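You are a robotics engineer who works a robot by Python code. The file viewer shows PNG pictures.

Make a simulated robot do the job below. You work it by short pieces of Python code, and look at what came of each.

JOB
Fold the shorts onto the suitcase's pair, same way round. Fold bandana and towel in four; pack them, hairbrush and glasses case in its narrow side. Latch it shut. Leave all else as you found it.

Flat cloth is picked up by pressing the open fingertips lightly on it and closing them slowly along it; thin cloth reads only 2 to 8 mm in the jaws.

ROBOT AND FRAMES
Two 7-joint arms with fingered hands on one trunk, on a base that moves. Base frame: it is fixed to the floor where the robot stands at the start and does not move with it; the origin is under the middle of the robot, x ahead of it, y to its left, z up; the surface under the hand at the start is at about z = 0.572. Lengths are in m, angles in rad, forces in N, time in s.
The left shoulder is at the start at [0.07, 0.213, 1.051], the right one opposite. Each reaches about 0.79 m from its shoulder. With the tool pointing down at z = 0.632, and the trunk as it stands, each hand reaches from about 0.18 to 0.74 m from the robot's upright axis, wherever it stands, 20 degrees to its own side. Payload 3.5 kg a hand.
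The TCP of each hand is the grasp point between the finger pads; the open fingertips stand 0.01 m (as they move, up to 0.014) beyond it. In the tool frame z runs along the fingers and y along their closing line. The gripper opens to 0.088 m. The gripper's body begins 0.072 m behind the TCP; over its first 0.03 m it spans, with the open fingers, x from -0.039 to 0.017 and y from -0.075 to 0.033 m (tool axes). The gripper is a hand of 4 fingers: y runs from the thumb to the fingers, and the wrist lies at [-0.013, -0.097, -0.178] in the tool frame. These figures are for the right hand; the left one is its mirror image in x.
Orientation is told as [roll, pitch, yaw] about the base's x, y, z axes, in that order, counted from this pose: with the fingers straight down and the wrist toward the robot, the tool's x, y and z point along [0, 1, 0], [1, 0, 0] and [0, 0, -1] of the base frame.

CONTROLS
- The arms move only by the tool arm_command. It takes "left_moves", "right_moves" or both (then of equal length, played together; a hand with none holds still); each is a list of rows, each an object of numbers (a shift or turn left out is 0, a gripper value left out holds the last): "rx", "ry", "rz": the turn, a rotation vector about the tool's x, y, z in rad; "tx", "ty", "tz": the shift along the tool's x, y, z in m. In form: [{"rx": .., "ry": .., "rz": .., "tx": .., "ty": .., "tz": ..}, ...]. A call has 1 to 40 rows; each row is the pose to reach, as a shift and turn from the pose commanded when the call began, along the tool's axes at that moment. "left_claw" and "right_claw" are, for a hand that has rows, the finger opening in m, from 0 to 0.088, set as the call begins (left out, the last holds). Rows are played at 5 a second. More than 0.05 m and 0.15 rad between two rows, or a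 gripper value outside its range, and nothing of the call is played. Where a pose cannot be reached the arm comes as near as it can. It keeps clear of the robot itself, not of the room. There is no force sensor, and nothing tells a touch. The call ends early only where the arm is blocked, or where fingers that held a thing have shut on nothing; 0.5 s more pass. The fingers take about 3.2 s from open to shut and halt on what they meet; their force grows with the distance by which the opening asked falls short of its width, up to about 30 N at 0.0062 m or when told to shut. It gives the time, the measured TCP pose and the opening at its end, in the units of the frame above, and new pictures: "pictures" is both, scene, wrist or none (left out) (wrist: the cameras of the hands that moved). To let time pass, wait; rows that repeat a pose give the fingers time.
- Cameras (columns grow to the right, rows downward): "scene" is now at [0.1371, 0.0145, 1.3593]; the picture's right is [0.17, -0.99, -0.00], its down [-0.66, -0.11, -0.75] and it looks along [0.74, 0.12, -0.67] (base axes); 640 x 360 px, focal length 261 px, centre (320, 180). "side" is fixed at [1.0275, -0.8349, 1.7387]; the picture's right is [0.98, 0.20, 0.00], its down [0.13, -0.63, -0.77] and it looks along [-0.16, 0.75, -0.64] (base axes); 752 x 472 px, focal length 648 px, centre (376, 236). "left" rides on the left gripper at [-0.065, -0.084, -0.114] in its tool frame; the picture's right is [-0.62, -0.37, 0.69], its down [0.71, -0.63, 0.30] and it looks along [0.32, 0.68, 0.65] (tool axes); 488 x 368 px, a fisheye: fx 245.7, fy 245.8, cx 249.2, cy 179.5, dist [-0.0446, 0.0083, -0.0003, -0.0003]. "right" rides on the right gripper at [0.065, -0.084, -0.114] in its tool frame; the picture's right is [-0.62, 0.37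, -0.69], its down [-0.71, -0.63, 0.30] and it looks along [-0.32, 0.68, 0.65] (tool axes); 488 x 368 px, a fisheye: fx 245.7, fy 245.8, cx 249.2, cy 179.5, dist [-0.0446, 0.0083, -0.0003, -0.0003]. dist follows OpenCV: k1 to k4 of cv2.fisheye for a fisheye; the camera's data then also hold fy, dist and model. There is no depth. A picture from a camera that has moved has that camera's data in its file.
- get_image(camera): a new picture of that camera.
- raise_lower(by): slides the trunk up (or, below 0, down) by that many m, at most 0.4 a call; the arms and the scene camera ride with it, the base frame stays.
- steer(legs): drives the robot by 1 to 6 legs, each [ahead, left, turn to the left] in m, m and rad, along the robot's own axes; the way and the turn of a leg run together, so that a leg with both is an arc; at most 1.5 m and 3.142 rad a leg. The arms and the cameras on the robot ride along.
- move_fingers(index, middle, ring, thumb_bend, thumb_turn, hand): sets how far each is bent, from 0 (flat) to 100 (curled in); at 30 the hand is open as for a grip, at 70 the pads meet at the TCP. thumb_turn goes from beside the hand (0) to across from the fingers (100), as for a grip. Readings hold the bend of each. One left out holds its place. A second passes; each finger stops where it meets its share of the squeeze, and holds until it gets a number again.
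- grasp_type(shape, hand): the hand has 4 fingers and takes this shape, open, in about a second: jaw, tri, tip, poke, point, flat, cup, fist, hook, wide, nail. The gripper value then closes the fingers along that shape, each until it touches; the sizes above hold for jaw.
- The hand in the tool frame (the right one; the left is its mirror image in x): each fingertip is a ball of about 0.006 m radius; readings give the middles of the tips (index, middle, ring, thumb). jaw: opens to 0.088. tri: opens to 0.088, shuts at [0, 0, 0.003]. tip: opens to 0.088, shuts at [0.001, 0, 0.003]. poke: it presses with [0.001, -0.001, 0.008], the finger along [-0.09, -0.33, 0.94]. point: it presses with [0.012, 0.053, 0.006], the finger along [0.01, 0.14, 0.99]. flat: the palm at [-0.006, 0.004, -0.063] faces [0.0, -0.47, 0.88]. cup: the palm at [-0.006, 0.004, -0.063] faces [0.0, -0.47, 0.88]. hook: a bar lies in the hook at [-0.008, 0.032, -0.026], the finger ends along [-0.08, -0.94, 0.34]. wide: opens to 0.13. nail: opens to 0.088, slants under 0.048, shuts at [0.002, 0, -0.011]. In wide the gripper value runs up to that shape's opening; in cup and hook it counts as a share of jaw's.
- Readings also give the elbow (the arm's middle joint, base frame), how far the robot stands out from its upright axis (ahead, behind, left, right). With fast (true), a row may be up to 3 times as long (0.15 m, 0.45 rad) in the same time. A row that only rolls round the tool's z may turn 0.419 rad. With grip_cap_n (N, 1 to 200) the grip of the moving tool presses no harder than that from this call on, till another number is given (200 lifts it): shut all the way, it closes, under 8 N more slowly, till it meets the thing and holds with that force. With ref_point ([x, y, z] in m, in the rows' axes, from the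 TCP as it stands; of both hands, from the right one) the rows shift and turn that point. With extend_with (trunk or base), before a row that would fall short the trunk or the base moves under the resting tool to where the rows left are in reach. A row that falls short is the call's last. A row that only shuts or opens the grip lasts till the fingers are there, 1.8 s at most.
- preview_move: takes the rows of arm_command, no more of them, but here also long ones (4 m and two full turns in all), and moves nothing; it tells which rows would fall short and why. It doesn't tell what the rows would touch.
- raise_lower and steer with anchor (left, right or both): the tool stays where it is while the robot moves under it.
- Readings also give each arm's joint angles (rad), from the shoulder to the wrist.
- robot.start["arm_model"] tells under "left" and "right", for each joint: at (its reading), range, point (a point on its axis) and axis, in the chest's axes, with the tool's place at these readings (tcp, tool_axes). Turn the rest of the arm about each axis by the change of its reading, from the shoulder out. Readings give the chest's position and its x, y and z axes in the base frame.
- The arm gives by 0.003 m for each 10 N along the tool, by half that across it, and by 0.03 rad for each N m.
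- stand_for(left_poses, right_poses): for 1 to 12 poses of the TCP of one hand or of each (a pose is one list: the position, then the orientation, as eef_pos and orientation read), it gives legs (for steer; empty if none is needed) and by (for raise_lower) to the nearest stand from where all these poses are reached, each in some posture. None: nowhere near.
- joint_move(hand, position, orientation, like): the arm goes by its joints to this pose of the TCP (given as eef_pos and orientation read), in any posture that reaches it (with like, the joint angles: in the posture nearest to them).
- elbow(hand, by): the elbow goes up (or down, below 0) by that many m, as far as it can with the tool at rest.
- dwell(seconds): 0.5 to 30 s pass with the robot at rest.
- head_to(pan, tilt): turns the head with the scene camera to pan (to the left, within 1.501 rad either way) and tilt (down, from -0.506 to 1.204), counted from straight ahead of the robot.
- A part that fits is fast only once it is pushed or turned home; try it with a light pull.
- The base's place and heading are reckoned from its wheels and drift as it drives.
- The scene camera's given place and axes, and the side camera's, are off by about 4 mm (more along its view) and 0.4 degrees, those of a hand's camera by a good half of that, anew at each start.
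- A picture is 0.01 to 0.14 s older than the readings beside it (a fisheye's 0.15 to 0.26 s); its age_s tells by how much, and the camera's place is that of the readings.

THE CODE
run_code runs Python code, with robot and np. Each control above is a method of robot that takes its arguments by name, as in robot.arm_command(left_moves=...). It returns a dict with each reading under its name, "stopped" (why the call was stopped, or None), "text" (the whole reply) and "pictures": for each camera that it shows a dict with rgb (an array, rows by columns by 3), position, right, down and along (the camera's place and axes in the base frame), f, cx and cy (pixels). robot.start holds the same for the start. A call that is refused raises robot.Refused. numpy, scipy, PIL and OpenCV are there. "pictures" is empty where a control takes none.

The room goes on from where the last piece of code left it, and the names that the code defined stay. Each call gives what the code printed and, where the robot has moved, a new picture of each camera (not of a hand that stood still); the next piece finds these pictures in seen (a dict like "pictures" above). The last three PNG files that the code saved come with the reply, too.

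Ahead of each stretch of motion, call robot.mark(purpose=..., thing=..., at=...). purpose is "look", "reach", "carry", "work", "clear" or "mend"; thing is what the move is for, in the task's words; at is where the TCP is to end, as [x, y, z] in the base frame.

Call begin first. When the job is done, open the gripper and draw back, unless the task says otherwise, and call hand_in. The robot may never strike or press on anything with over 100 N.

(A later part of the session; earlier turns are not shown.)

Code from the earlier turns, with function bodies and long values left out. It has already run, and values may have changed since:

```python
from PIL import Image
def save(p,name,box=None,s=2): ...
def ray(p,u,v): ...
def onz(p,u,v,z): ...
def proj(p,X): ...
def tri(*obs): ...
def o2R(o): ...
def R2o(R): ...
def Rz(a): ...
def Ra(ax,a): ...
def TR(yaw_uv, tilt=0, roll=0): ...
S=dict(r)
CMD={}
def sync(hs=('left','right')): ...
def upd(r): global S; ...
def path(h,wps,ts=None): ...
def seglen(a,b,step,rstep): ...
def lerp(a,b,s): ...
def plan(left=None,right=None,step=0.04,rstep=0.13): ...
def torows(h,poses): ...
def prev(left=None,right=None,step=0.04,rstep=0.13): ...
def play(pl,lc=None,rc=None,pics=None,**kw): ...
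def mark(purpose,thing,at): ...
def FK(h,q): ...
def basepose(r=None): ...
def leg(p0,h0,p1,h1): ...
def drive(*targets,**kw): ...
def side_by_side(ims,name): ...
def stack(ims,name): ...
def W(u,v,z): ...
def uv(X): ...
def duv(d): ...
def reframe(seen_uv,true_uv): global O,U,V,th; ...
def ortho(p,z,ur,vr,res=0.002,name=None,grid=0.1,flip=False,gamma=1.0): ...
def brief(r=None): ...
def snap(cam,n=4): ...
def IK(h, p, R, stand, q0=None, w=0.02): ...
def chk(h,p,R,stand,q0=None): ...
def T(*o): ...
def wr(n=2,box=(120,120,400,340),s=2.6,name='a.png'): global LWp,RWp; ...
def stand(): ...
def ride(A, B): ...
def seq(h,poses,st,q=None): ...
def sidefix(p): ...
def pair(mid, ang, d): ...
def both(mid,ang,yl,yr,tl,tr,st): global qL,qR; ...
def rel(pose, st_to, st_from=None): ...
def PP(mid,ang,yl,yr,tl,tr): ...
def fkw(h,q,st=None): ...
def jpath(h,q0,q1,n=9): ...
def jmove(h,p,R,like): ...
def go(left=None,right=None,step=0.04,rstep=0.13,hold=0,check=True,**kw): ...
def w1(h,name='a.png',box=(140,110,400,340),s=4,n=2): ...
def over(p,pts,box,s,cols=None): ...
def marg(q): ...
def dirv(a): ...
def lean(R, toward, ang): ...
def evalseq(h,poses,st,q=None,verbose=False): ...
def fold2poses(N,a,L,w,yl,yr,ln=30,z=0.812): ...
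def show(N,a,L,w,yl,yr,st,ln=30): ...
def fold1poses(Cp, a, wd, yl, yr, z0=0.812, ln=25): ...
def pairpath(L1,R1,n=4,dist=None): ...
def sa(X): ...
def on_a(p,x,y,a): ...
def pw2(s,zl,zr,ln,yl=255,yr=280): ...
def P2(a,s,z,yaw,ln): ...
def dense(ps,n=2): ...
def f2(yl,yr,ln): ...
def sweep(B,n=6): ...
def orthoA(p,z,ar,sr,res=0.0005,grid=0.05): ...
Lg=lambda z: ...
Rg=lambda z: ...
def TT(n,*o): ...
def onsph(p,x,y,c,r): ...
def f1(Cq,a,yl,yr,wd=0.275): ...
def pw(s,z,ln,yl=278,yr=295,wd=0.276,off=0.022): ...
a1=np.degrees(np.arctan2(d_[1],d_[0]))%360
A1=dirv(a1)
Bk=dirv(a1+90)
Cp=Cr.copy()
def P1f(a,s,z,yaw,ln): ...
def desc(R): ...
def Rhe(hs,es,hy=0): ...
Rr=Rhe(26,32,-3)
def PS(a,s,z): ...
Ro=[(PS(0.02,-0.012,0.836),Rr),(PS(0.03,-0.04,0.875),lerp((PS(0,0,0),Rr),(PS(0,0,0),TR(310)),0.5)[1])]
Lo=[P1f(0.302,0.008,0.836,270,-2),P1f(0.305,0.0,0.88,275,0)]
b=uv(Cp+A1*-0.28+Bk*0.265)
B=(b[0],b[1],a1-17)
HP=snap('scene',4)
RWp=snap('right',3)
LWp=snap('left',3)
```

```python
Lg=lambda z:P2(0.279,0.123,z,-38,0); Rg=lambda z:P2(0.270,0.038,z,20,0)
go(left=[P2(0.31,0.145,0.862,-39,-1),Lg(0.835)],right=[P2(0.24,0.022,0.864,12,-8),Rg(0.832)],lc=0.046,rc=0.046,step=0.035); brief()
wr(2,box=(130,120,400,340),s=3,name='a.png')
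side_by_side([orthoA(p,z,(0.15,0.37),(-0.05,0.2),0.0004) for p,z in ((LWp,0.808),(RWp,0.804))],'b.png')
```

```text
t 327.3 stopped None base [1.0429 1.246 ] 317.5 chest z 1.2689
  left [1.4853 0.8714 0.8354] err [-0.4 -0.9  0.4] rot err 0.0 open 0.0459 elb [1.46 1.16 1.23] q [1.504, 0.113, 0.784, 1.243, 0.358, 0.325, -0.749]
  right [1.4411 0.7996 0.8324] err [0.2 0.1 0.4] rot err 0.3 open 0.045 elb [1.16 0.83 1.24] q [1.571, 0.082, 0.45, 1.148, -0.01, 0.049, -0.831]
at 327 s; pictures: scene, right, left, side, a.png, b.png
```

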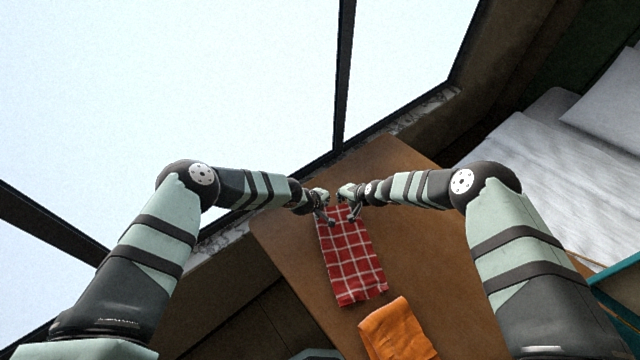

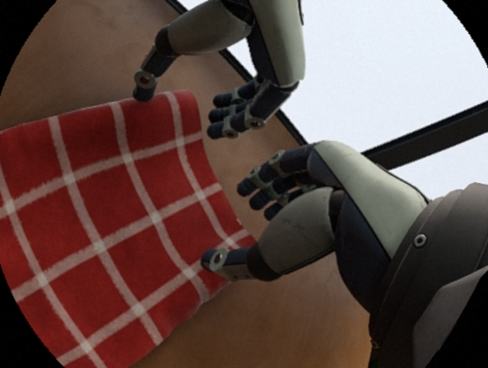

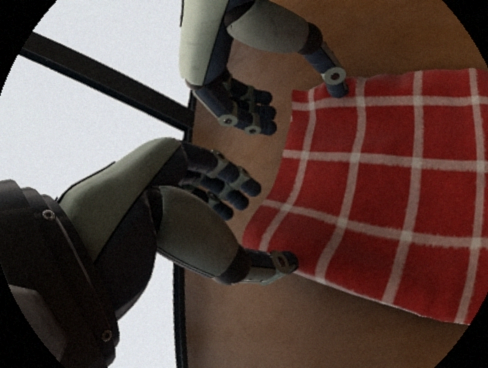

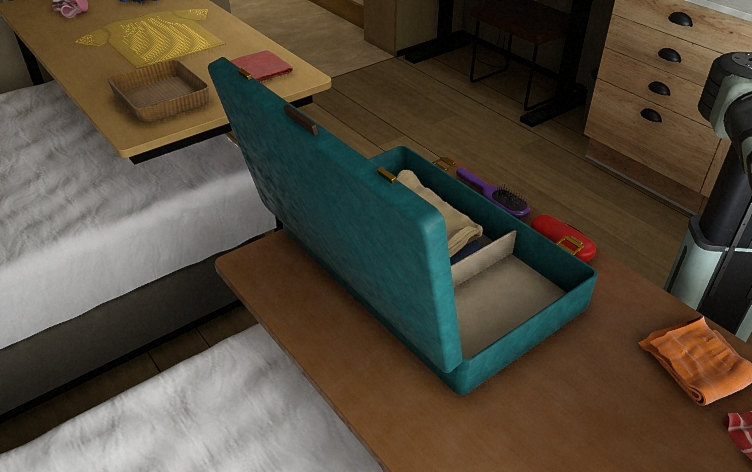

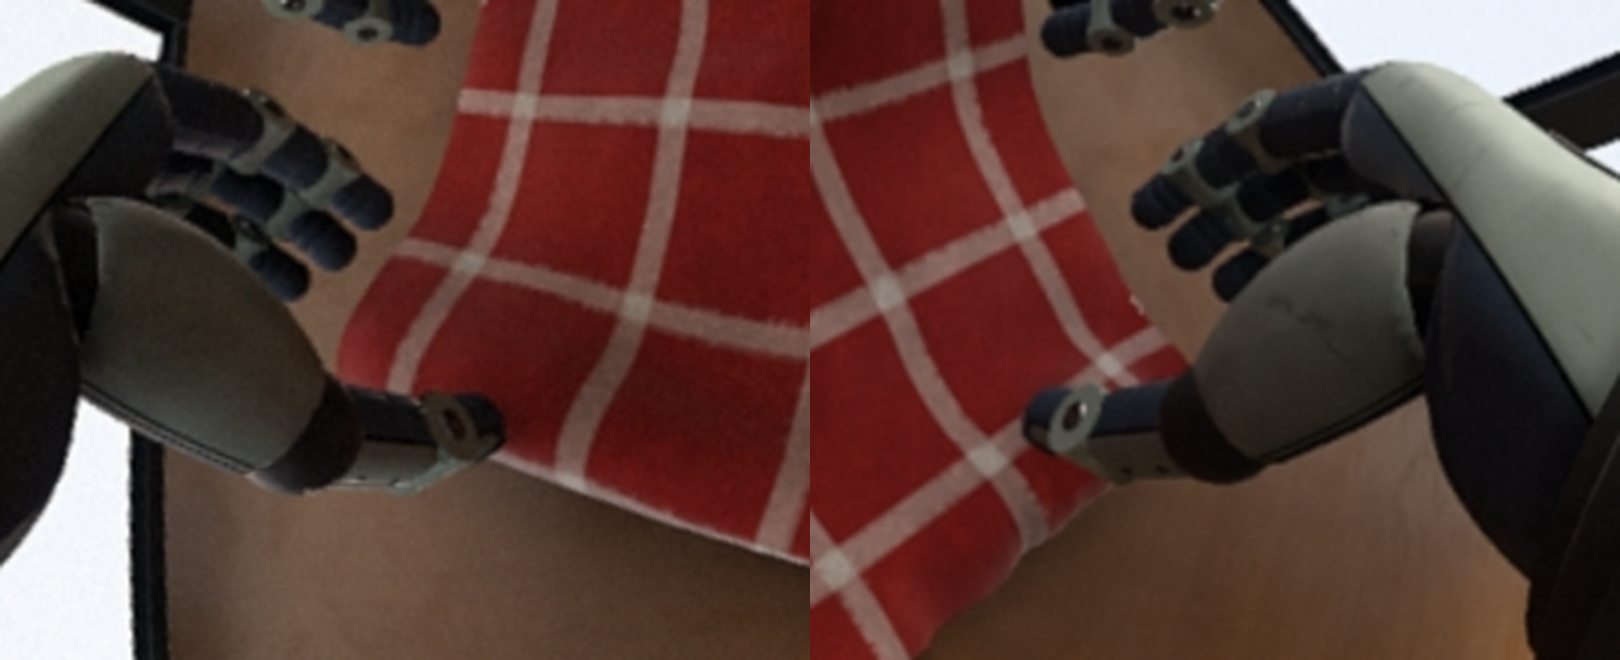

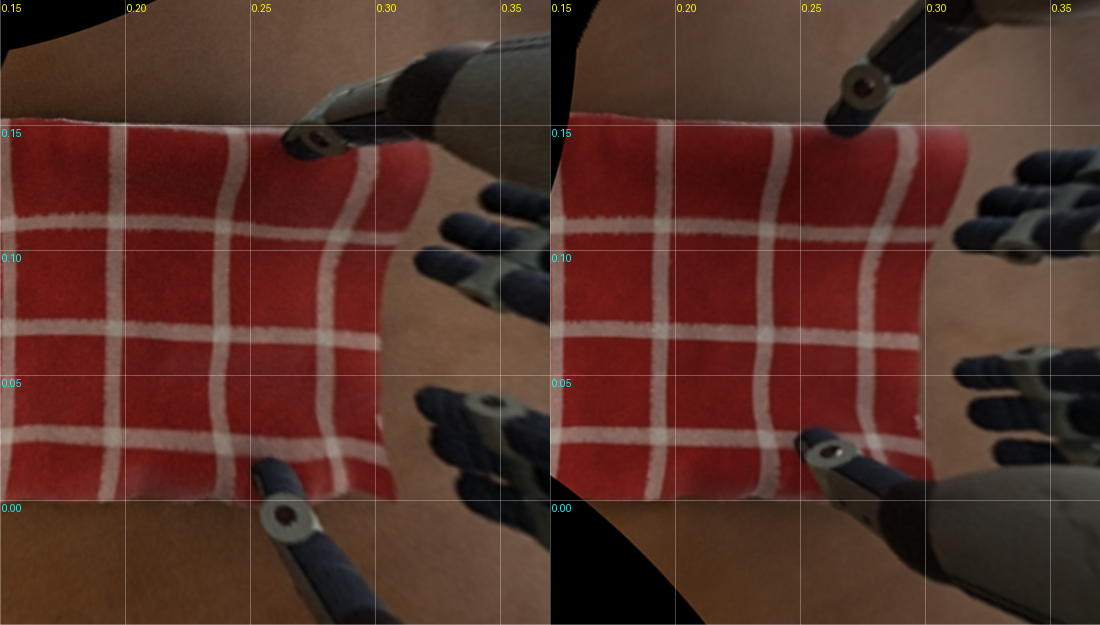

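```python
Lg=lambda z:P2(0.279,0.124,z,-38,0); Rg=lambda z:P2(0.267,0.036,z,20,0)
zl,zr=0.8085,0.806
go(left=[Lg(zl)],right=[Rg(zr)],step=0.012,hold=1); brief()
el=S['left_eef_pos'][2]-zl; er=S['right_eef_pos'][2]-zr
if min(el,er)<0.0022:
    if el<0.0022: zl-=0.003
    if er<0.0022: zr-=0.003
    go(left=[Lg(zl)],right=[Rg(zr)],hold=1); brief()
wr(1,box=(130,120,400,340),s=3,name='b.png')
go(left=[Lg(zl)],right=[Rg(zr)],lc=0,rc=0,hold=7)
mark('work','towel',P2(0.08,0.038,0.825,20,18)[0])
go(left=[P2(0.292,0.124,0.853,-39,0)],right=[P2(0.280,0.036,0.851,20,0)],step=0.015); brief()
wr(2,box=(130,30,420,340),s=2.8,name='a.png')
HP=snap('scene',3); save(HP,'c.png',box=(290,170,420,330),s=6)
```

```text
t 328.6 stopped None base [1.0429 1.246 ] 317.5 chest z 1.2692
  left [1.4858 0.8723 0.8113] err [-0.3 -0.9  2.8] rot err 0.3 open 0.0462 elb [1.45 1.16 1.21] q [1.436, 0.087, 0.757, 1.154, 0.307, 0.312, -0.77]
  right [1.438  0.7996 0.8076] err [0.7 0.6 1.6] rot err 0.3 open 0.0453 elb [1.16 0.84 1.22] q [1.489, 0.068, 0.436, 1.061, -0.038, 0.042, -0.843]
t 329.5 stopped None base [1.0429 1.246 ] 317.5 chest z 1.2691
  left [1.4855 0.8726 0.8108] err [-0.7 -0.6  2.3] rot err 0.3 open 0.045 elb [1.45 1.16 1.21] q [1.435, 0.084, 0.757, 1.15, 0.307, 0.311, -0.77]
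  right [1.4387 0.7996 0.8076] err [1.4 0.5 4.6] rot err 0.4 open 0.0453 elb [1.16 0.84 1.22] q [1.485, 0.068, 0.436, 1.054, -0.042, 0.042, -0.843]
t 334.7 stopped None base [1.0429 1.246 ] 317.5 chest z 1.2694
  left [1.4967 0.8671 0.8536] err [-1.2 -0.5  0.6] rot err 0.2 open 0.0 elb [1.47 1.17 1.24] q [1.539, 0.136, 0.805, 1.241, 0.372, 0.278, -0.78]
  right [1.4491 0.794  0.851 ] err [0.  0.6 0. ] rot err 0.3 open 0.0028 elb [1.16 0.83 1.26] q [1.613, 0.082, 0.447, 1.154, -0.009, 0.017, -0.813]
at 335 s; pictures: scene, right, left, side, b.png, a.png, c.png
```

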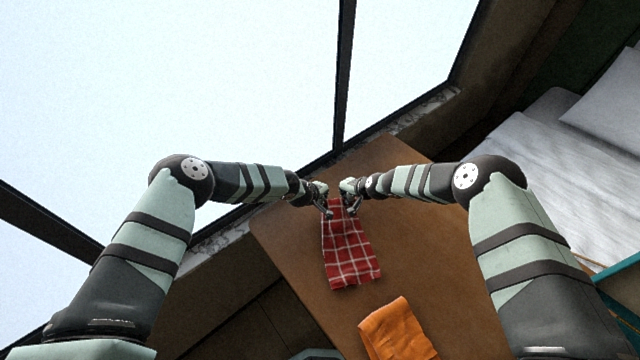

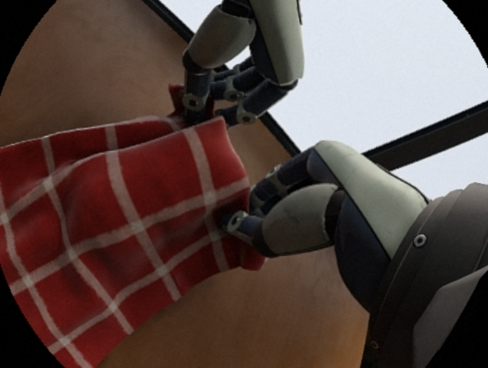

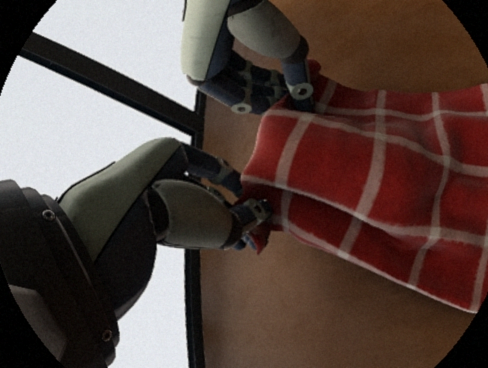

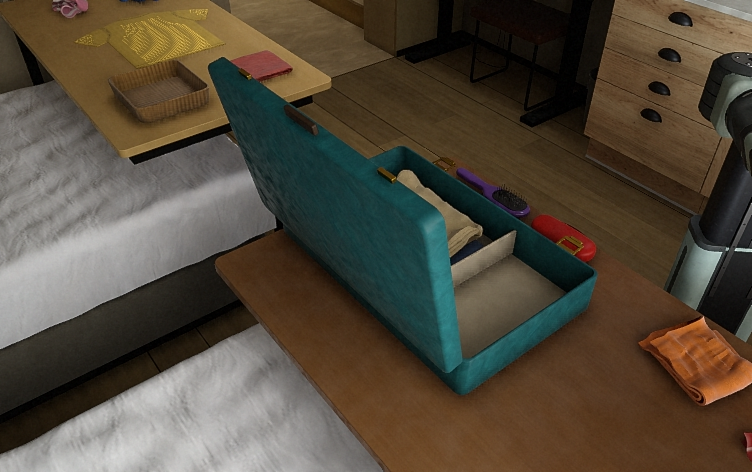

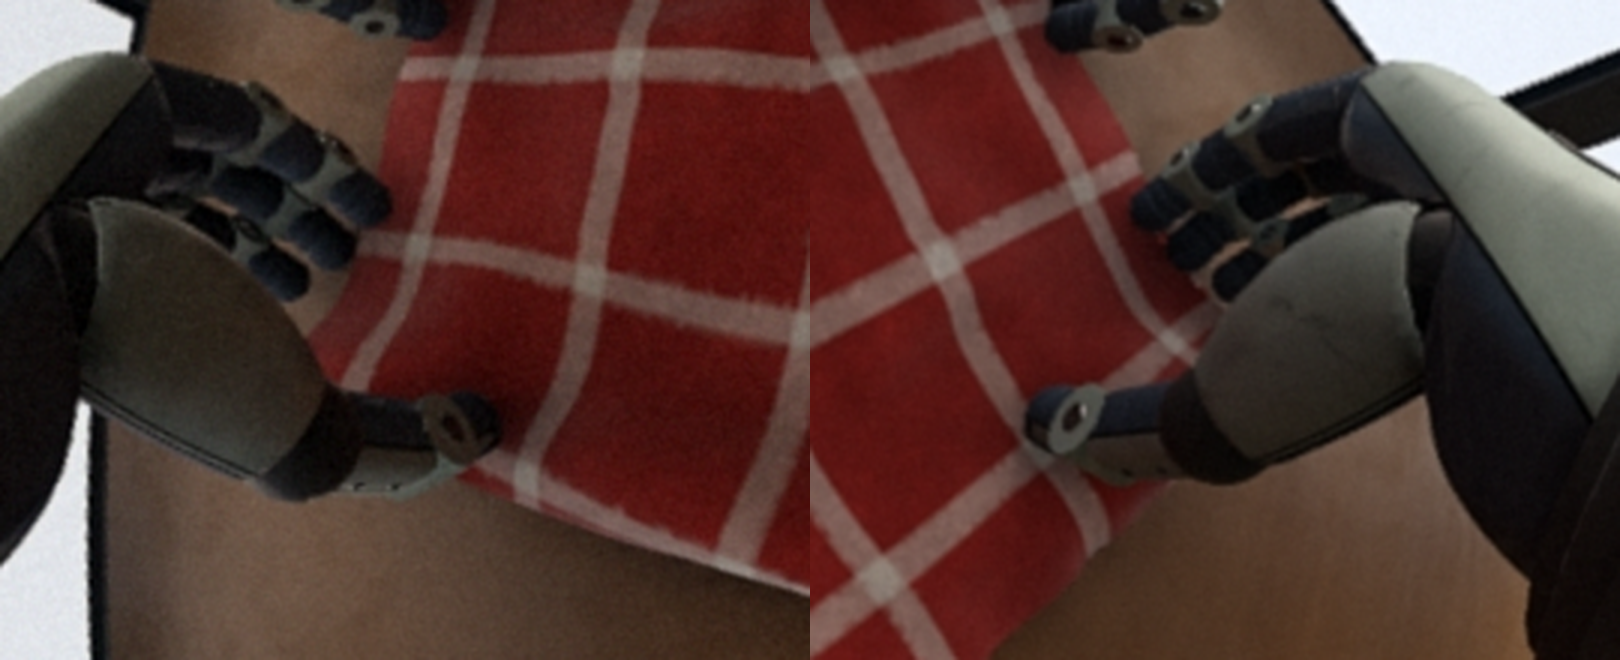

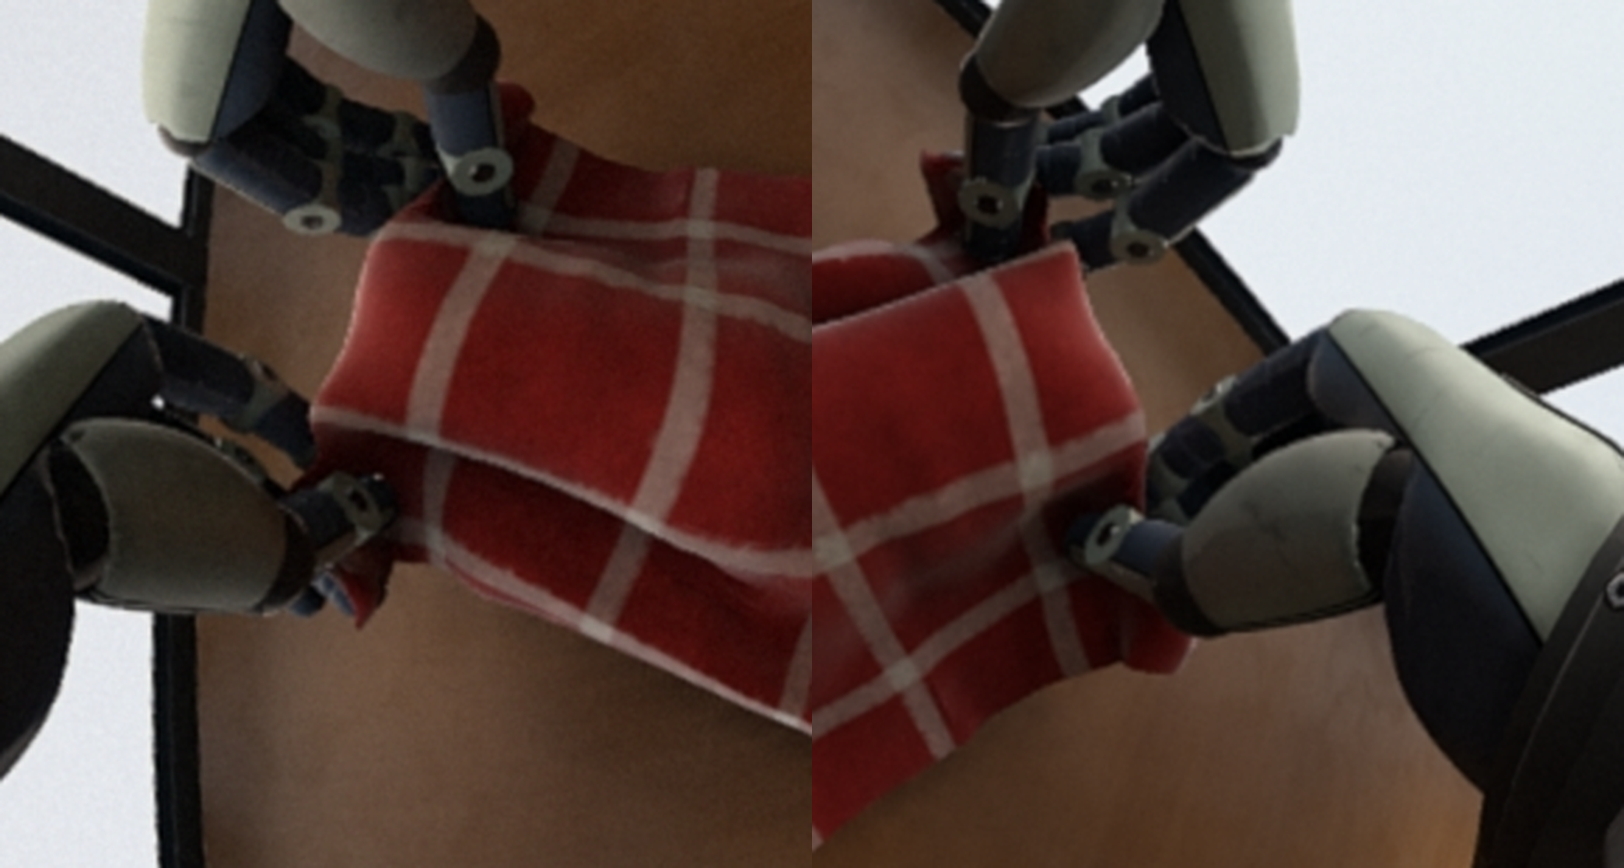

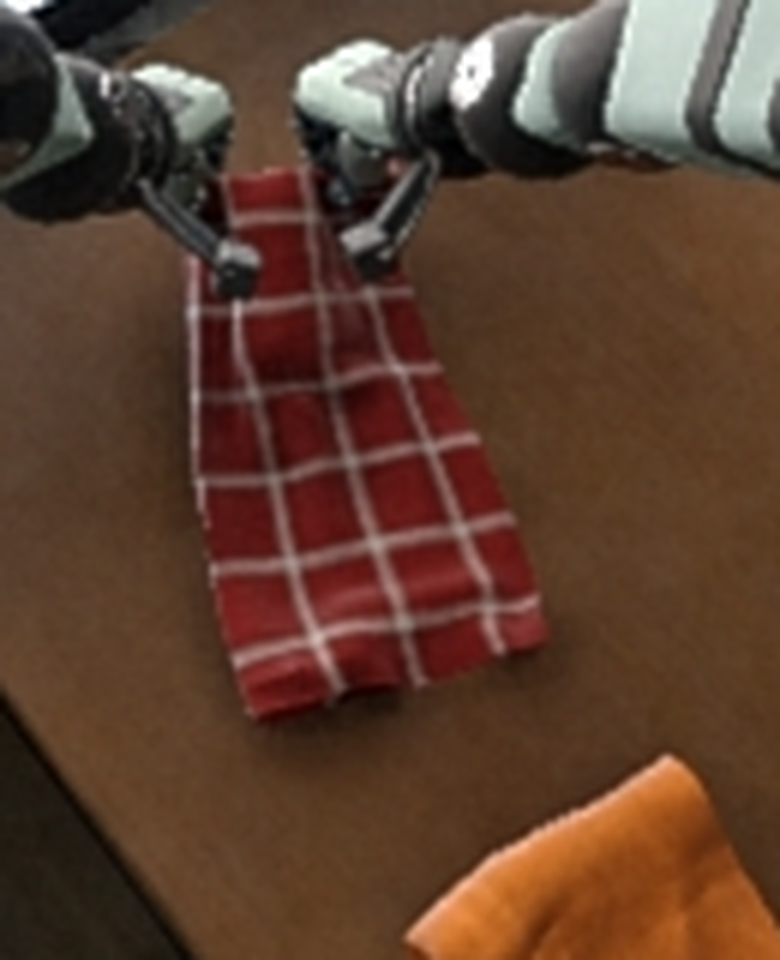

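```python
ne=[sa(onz(HP,290+x/6,170+y/6,0.801)) for x,y in ((255,718),(548,645))]; print(ne)
n0=float(np.mean([x[0] for x in ne])); fold=n0+0.152; print(n0,fold)
arc=[(fold+0.062,0.878,4),(fold+0.005,0.893,9),(fold-0.045,0.875,15),(fold-0.068,0.846,21)]
Lw=[P2(a+0.005,0.129+0.002*i,z+0.003,-41-i*2.5,ln*0.9) for i,(a,z,ln) in enumerate(arc)]
Rw=[P2(a-0.002,0.034-0.001*i,z,20,ln) for i,(a,z,ln) in enumerate(arc)]
seq('left',Lw,stand())
go(left=Lw,right=Rw,step=0.02); brief()
HP=snap('scene',3)
wr(2,box=(60,30,440,368),s=2.2,name='a.png')
side_by_side([Image.fromarray(HP['rgb']).crop((300,200,420,320)).resize((720,720),Image.LANCZOS)]+[orthoA(p,0.802,(-0.03,0.27),(-0.05,0.2),0.00055) for p in (HP,RWp)],'c.png')
```

```text
[array([0.0399, 0.1475, 0.801 ]), array([0.0382, 0.0026, 0.801 ])]
0.03905 0.19105
left [1.469 0.887 0.881] err 0.000 0.00 q [ 1.63  0.18  0.81  1.5   0.41  0.46 -0.74] elb [1.48 1.18 1.27]
left [1.419 0.913 0.896] err 0.000 0.00 q [ 1.67  0.18  0.82  1.77  0.48  0.71 -0.67] elb [1.48 1.18 1.28]
left [1.375 0.937 0.878] err 0.000 0.00 q [ 1.6   0.11  0.81  1.88  0.54  0.98 -0.62] elb [1.47 1.16 1.26]
left [1.355 0.948 0.849] err 0.000 0.00 q [ 1.52  0.    0.71  1.86  0.49  1.15 -0.63] elb [1.45 1.14 1.23]
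t 337.4 stopped None base [1.0429 1.246 ] 317.5 chest z 1.2691
  left [1.3517 0.9451 0.8513] err [-3.  -3.2  2.3] rot err 0.3 open 0.0 elb [1.44 1.14 1.24] q [1.527, 0.007, 0.716, 1.868, 0.487, 1.15, -0.632]
  right [1.3043 0.8612 0.8464] err [0.7 3.7 0.4] rot err 0.6 open 0.0025 elb [1.09 0.78 1.23] q [1.52, 0.361, 0.209, 1.874, -0.901, 0.782, -1.641]
at 337 s; pictures: scene, right, left, side, a.png, c.png
```

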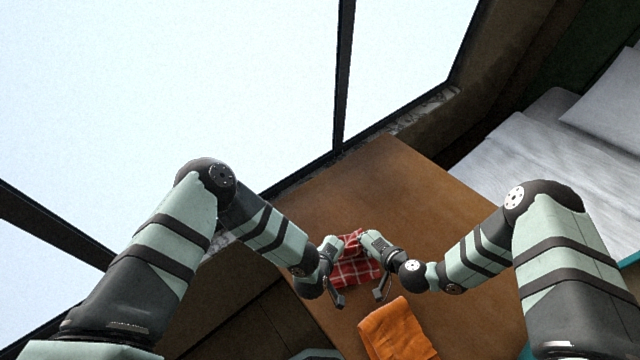

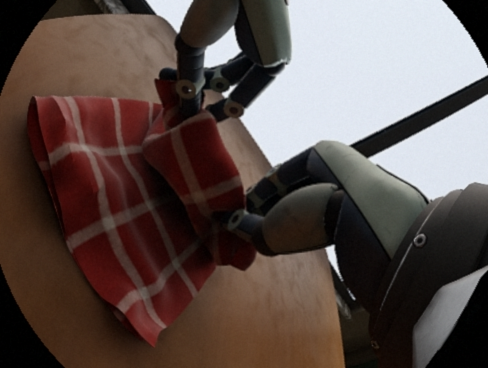

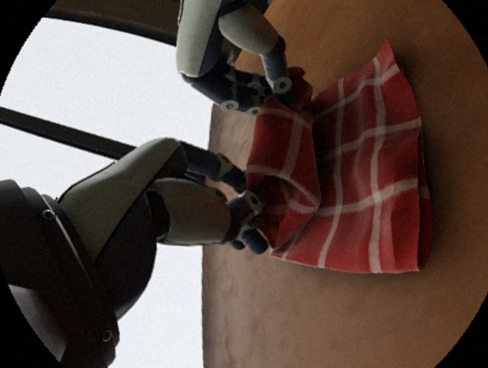

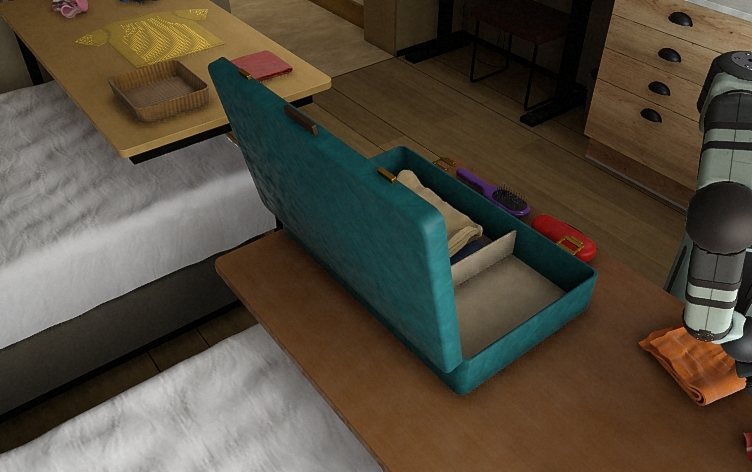

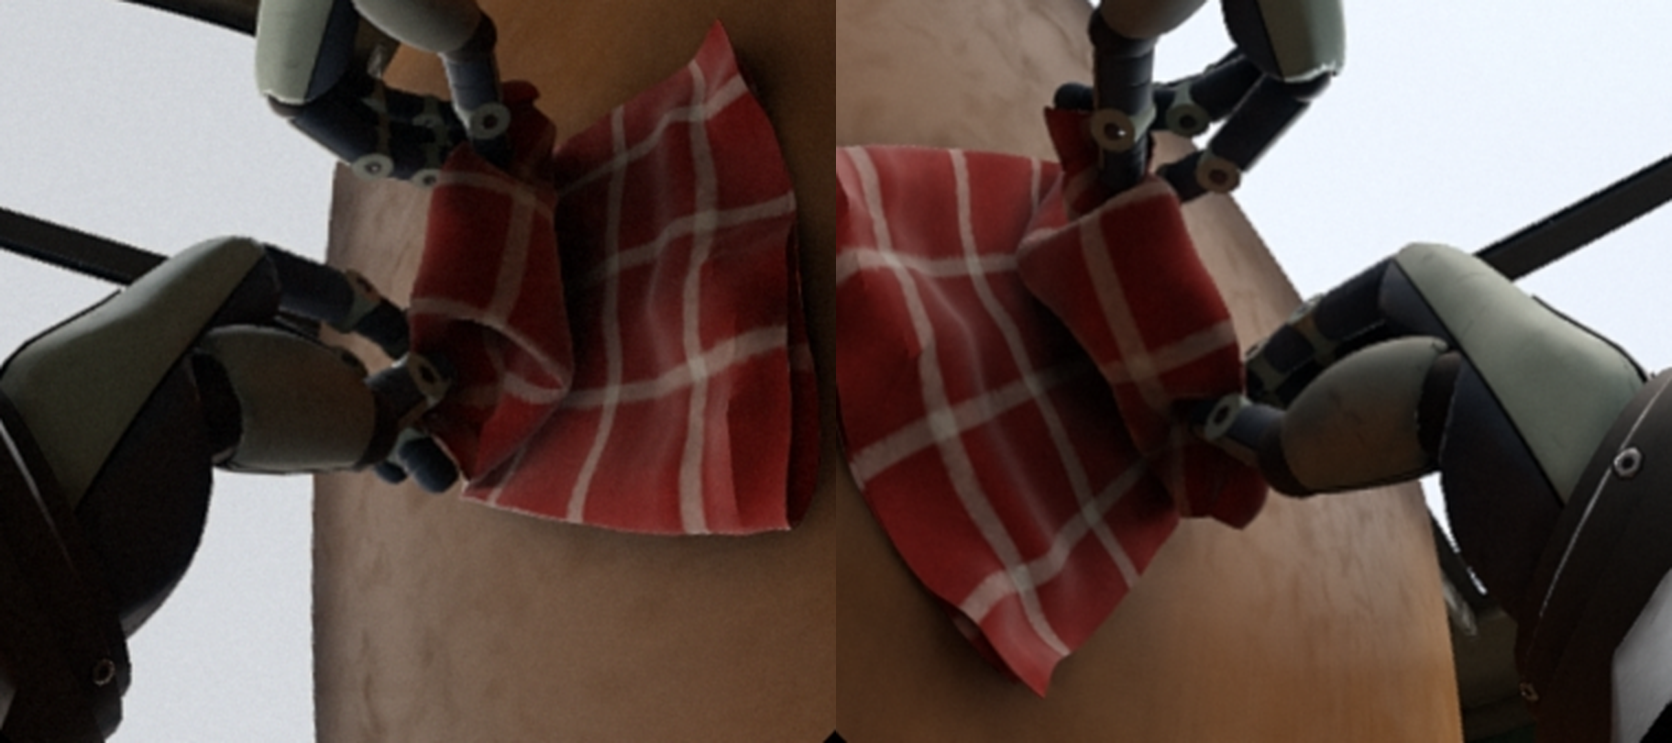

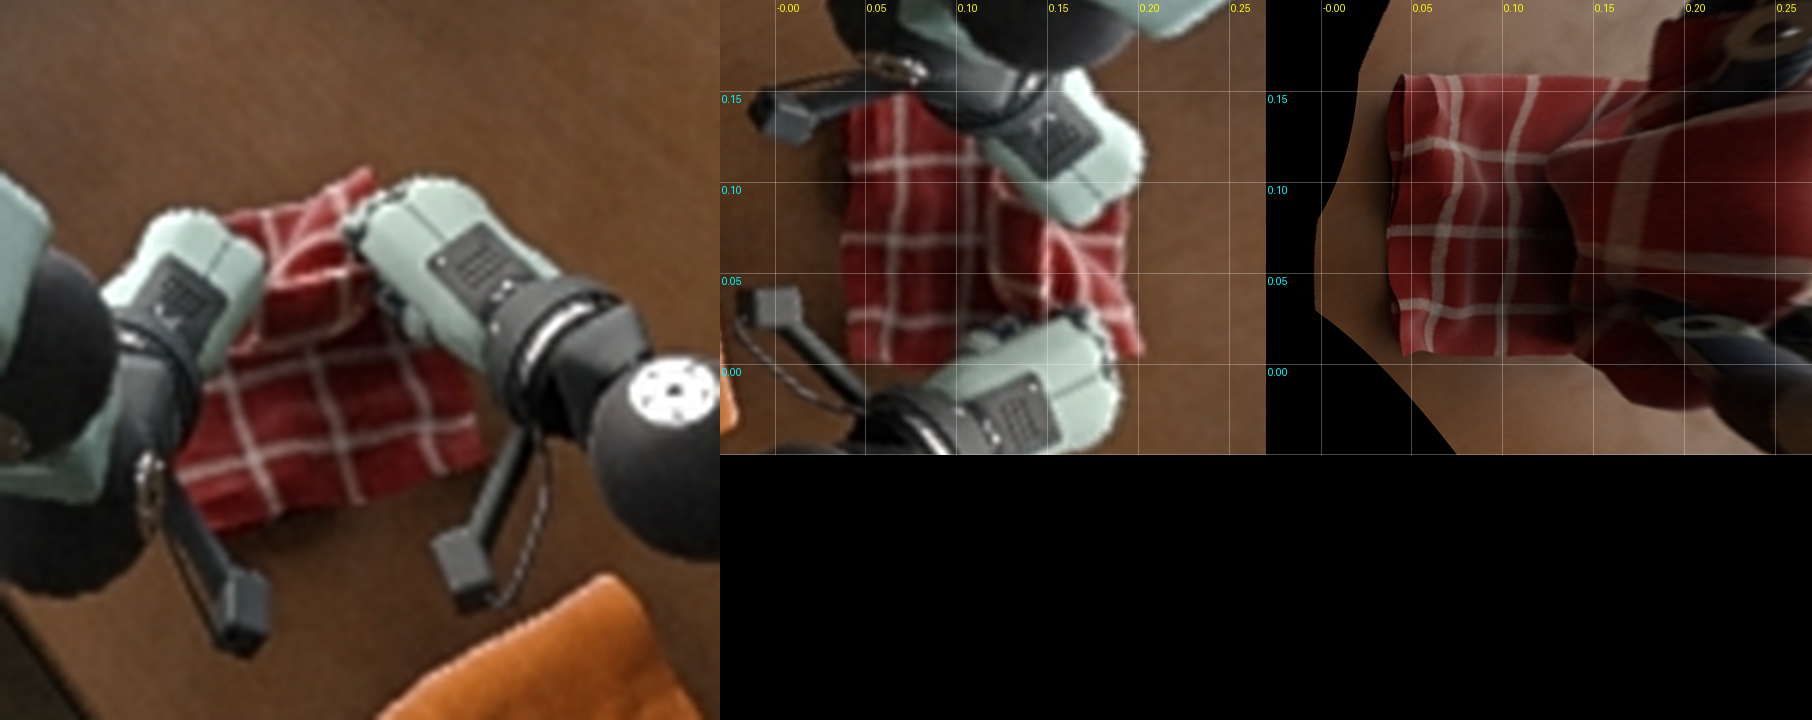

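```python
Lw=[P2(0.116,0.125,0.84,-46,23),P2(0.108,0.124,0.826,-46,27)]; Rw=[P2(0.108,0.036,0.837,20,25),P2(0.100,0.036,0.823,20,29)]
seq('left',Lw,stand()); seq('right',Rw,stand())
go(left=Lw,right=Rw,step=0.015); brief()
HP=snap('scene',3)
wr(2,box=(60,30,440,368),s=2.2,name='a.png')
side_by_side([Image.fromarray(HP['rgb']).crop((300,200,420,320)).resize((720,720),Image.LANCZOS)]+[orthoA(p,0.802,(-0.03,0.27),(-0.05,0.2),0.00055) for p in (HP,)],'c.png')
```

```text
left [1.34  0.944 0.84 ] err 0.000 0.00 q [ 1.37  0.    0.81  1.8   0.58  1.3  -0.66] elb [1.44 1.15 1.19]
left [1.332 0.947 0.826] err 0.000 0.00 q [ 1.31 -0.05  0.76  1.75  0.57  1.4  -0.66] elb [1.42 1.14 1.17]
right [1.294 0.868 0.837] err 0.000 0.00 q [ 1.39  0.37  0.19  1.83 -1.13  0.79 -1.85] elb [1.08 0.78 1.19]
right [1.287 0.871 0.823] err 0.000 0.00 q [ 1.26  0.38  0.2   1.75 -1.29  0.77 -1.98] elb [1.07 0.79 1.16]
t 339.5 stopped None base [1.0429 1.246 ] 317.5 chest z 1.2689
  left [1.3309 0.9468 0.8262] err [-1.  -0.2  0.2] rot err 0.3 open 0.0 elb [1.42 1.14 1.18] q [1.316, -0.051, 0.77, 1.751, 0.611, 1.4, -0.634]
  right [1.2869 0.872  0.823 ] err [0.2 0.9 0. ] rot err 0.2 open 0.0025 elb [1.07 0.79 1.16] q [1.264, 0.382, 0.227, 1.754, -1.279, 0.766, -2.002]
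at 340 s; pictures: scene, right, left, side, a.png, c.png
```

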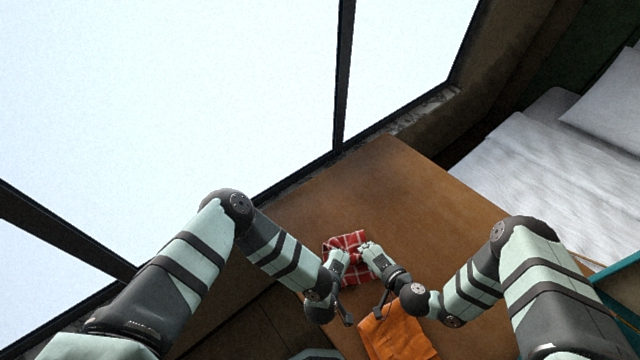

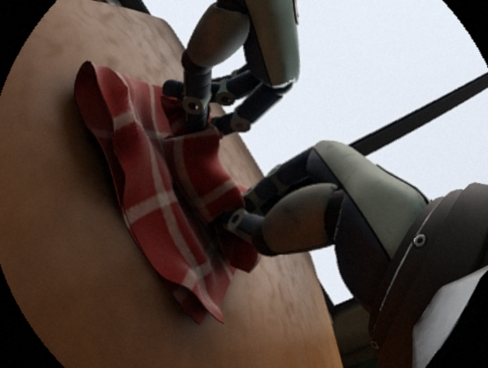

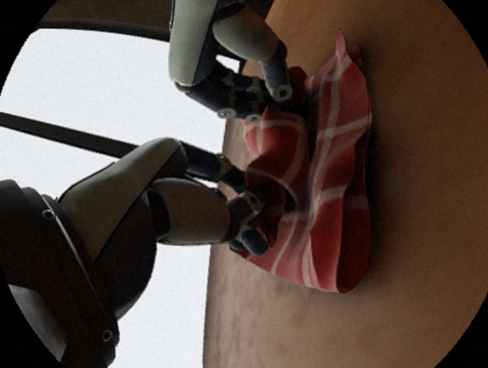

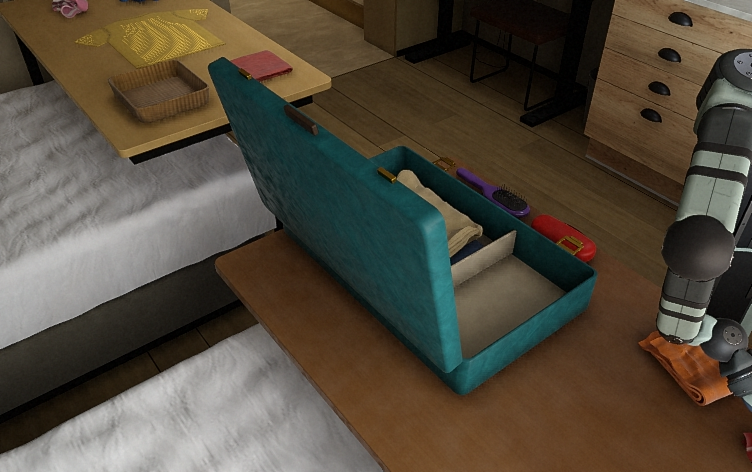

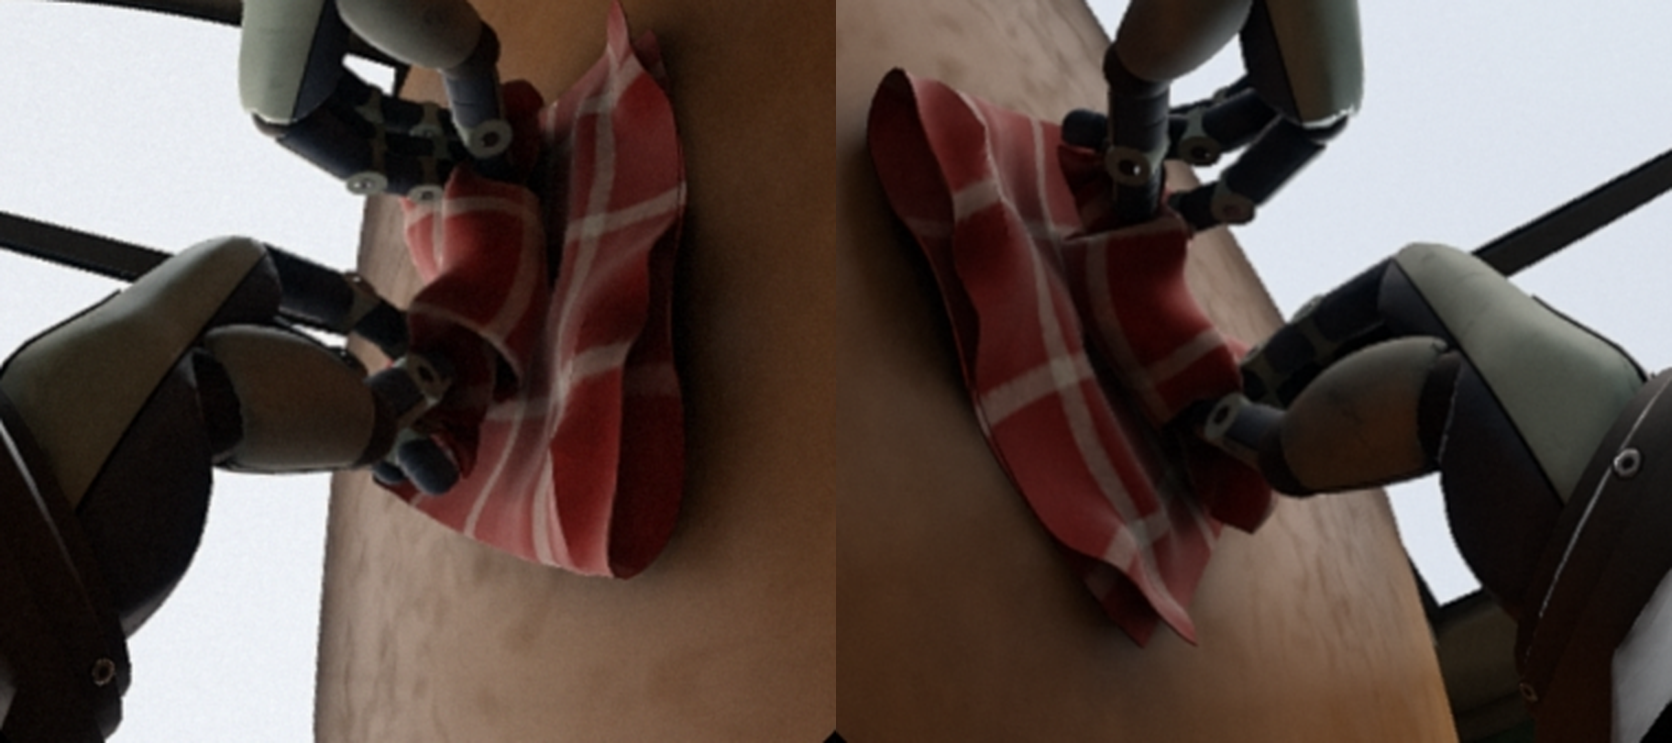

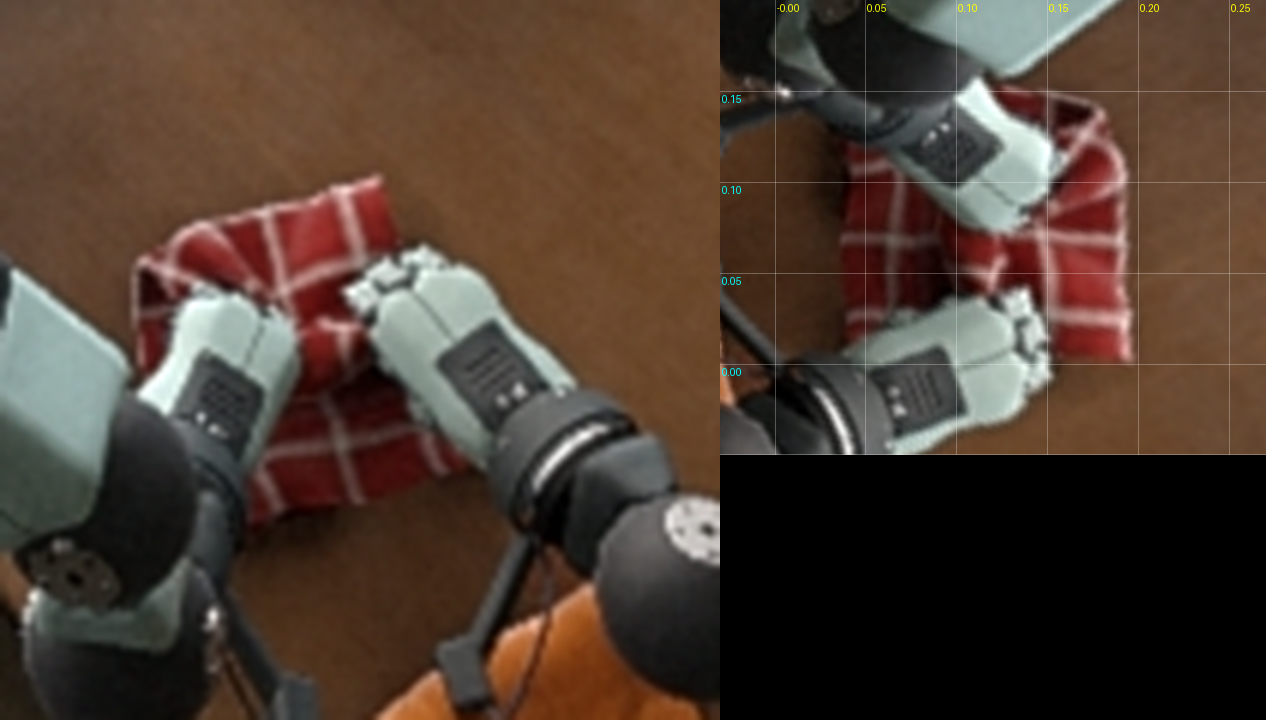

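```python
mark('clear','towel',P2(0.01,0.036,0.86,20,0)[0])
go(left=[P2(0.106,0.125,0.828,-42,18)],right=[P2(0.098,0.036,0.825,20,19)],lc=0.024,rc=0.024,hold=3,rstep=0.06)
wr(1,box=(60,30,440,368),s=2.2,name='b.png')
Lo=[P2(0.075,0.127,0.825,-38,5),P2(0.035,0.129,0.824,-36,-3),P2(0.012,0.132,0.845,-38,-3),P2(0.012,0.14,0.885,-42,-3)]
Ro=[P2(0.068,0.034,0.822,18,6),P2(0.03,0.032,0.821,18,-3),P2(0.008,0.03,0.842,18,-3),P2(0.008,0.02,0.885,15,-3)]
go(left=Lo,right=Ro,step=0.016); brief()
HP=snap('scene',3)
wr(2,box=(60,30,440,368),s=2.2,name='a.png')
side_by_side([Image.fromarray(HP['rgb']).crop((300,200,420,320)).resize((720,720),Image.LANCZOS)]+[orthoA(p,0.806,(-0.03,0.27),(-0.05,0.2),0.00055) for p in (HP,)],'c.png')
```

```text
t 344.6 stopped None base [1.0429 1.246 ] 317.5 chest z 1.2694
  left [1.2519 1.0023 0.8843] err [-0.3 -0.6 -0.7] rot err 0.3 open 0.0251 elb [1.45 1.17 1.17] q [1.244, 0.112, 1.288, 2.084, 1.388, 1.044, -0.049]
  right [1.1969 0.8978 0.8844] err [ 0.1  1.4 -0.6] rot err 0.3 open 0.0245 elb [1.05 0.77 1.32] q [1.878, 0.485, 0.188, 2.313, -0.258, 0.761, -1.164]
at 345 s; pictures: scene, right, left, side, b.png, a.png, c.png
```

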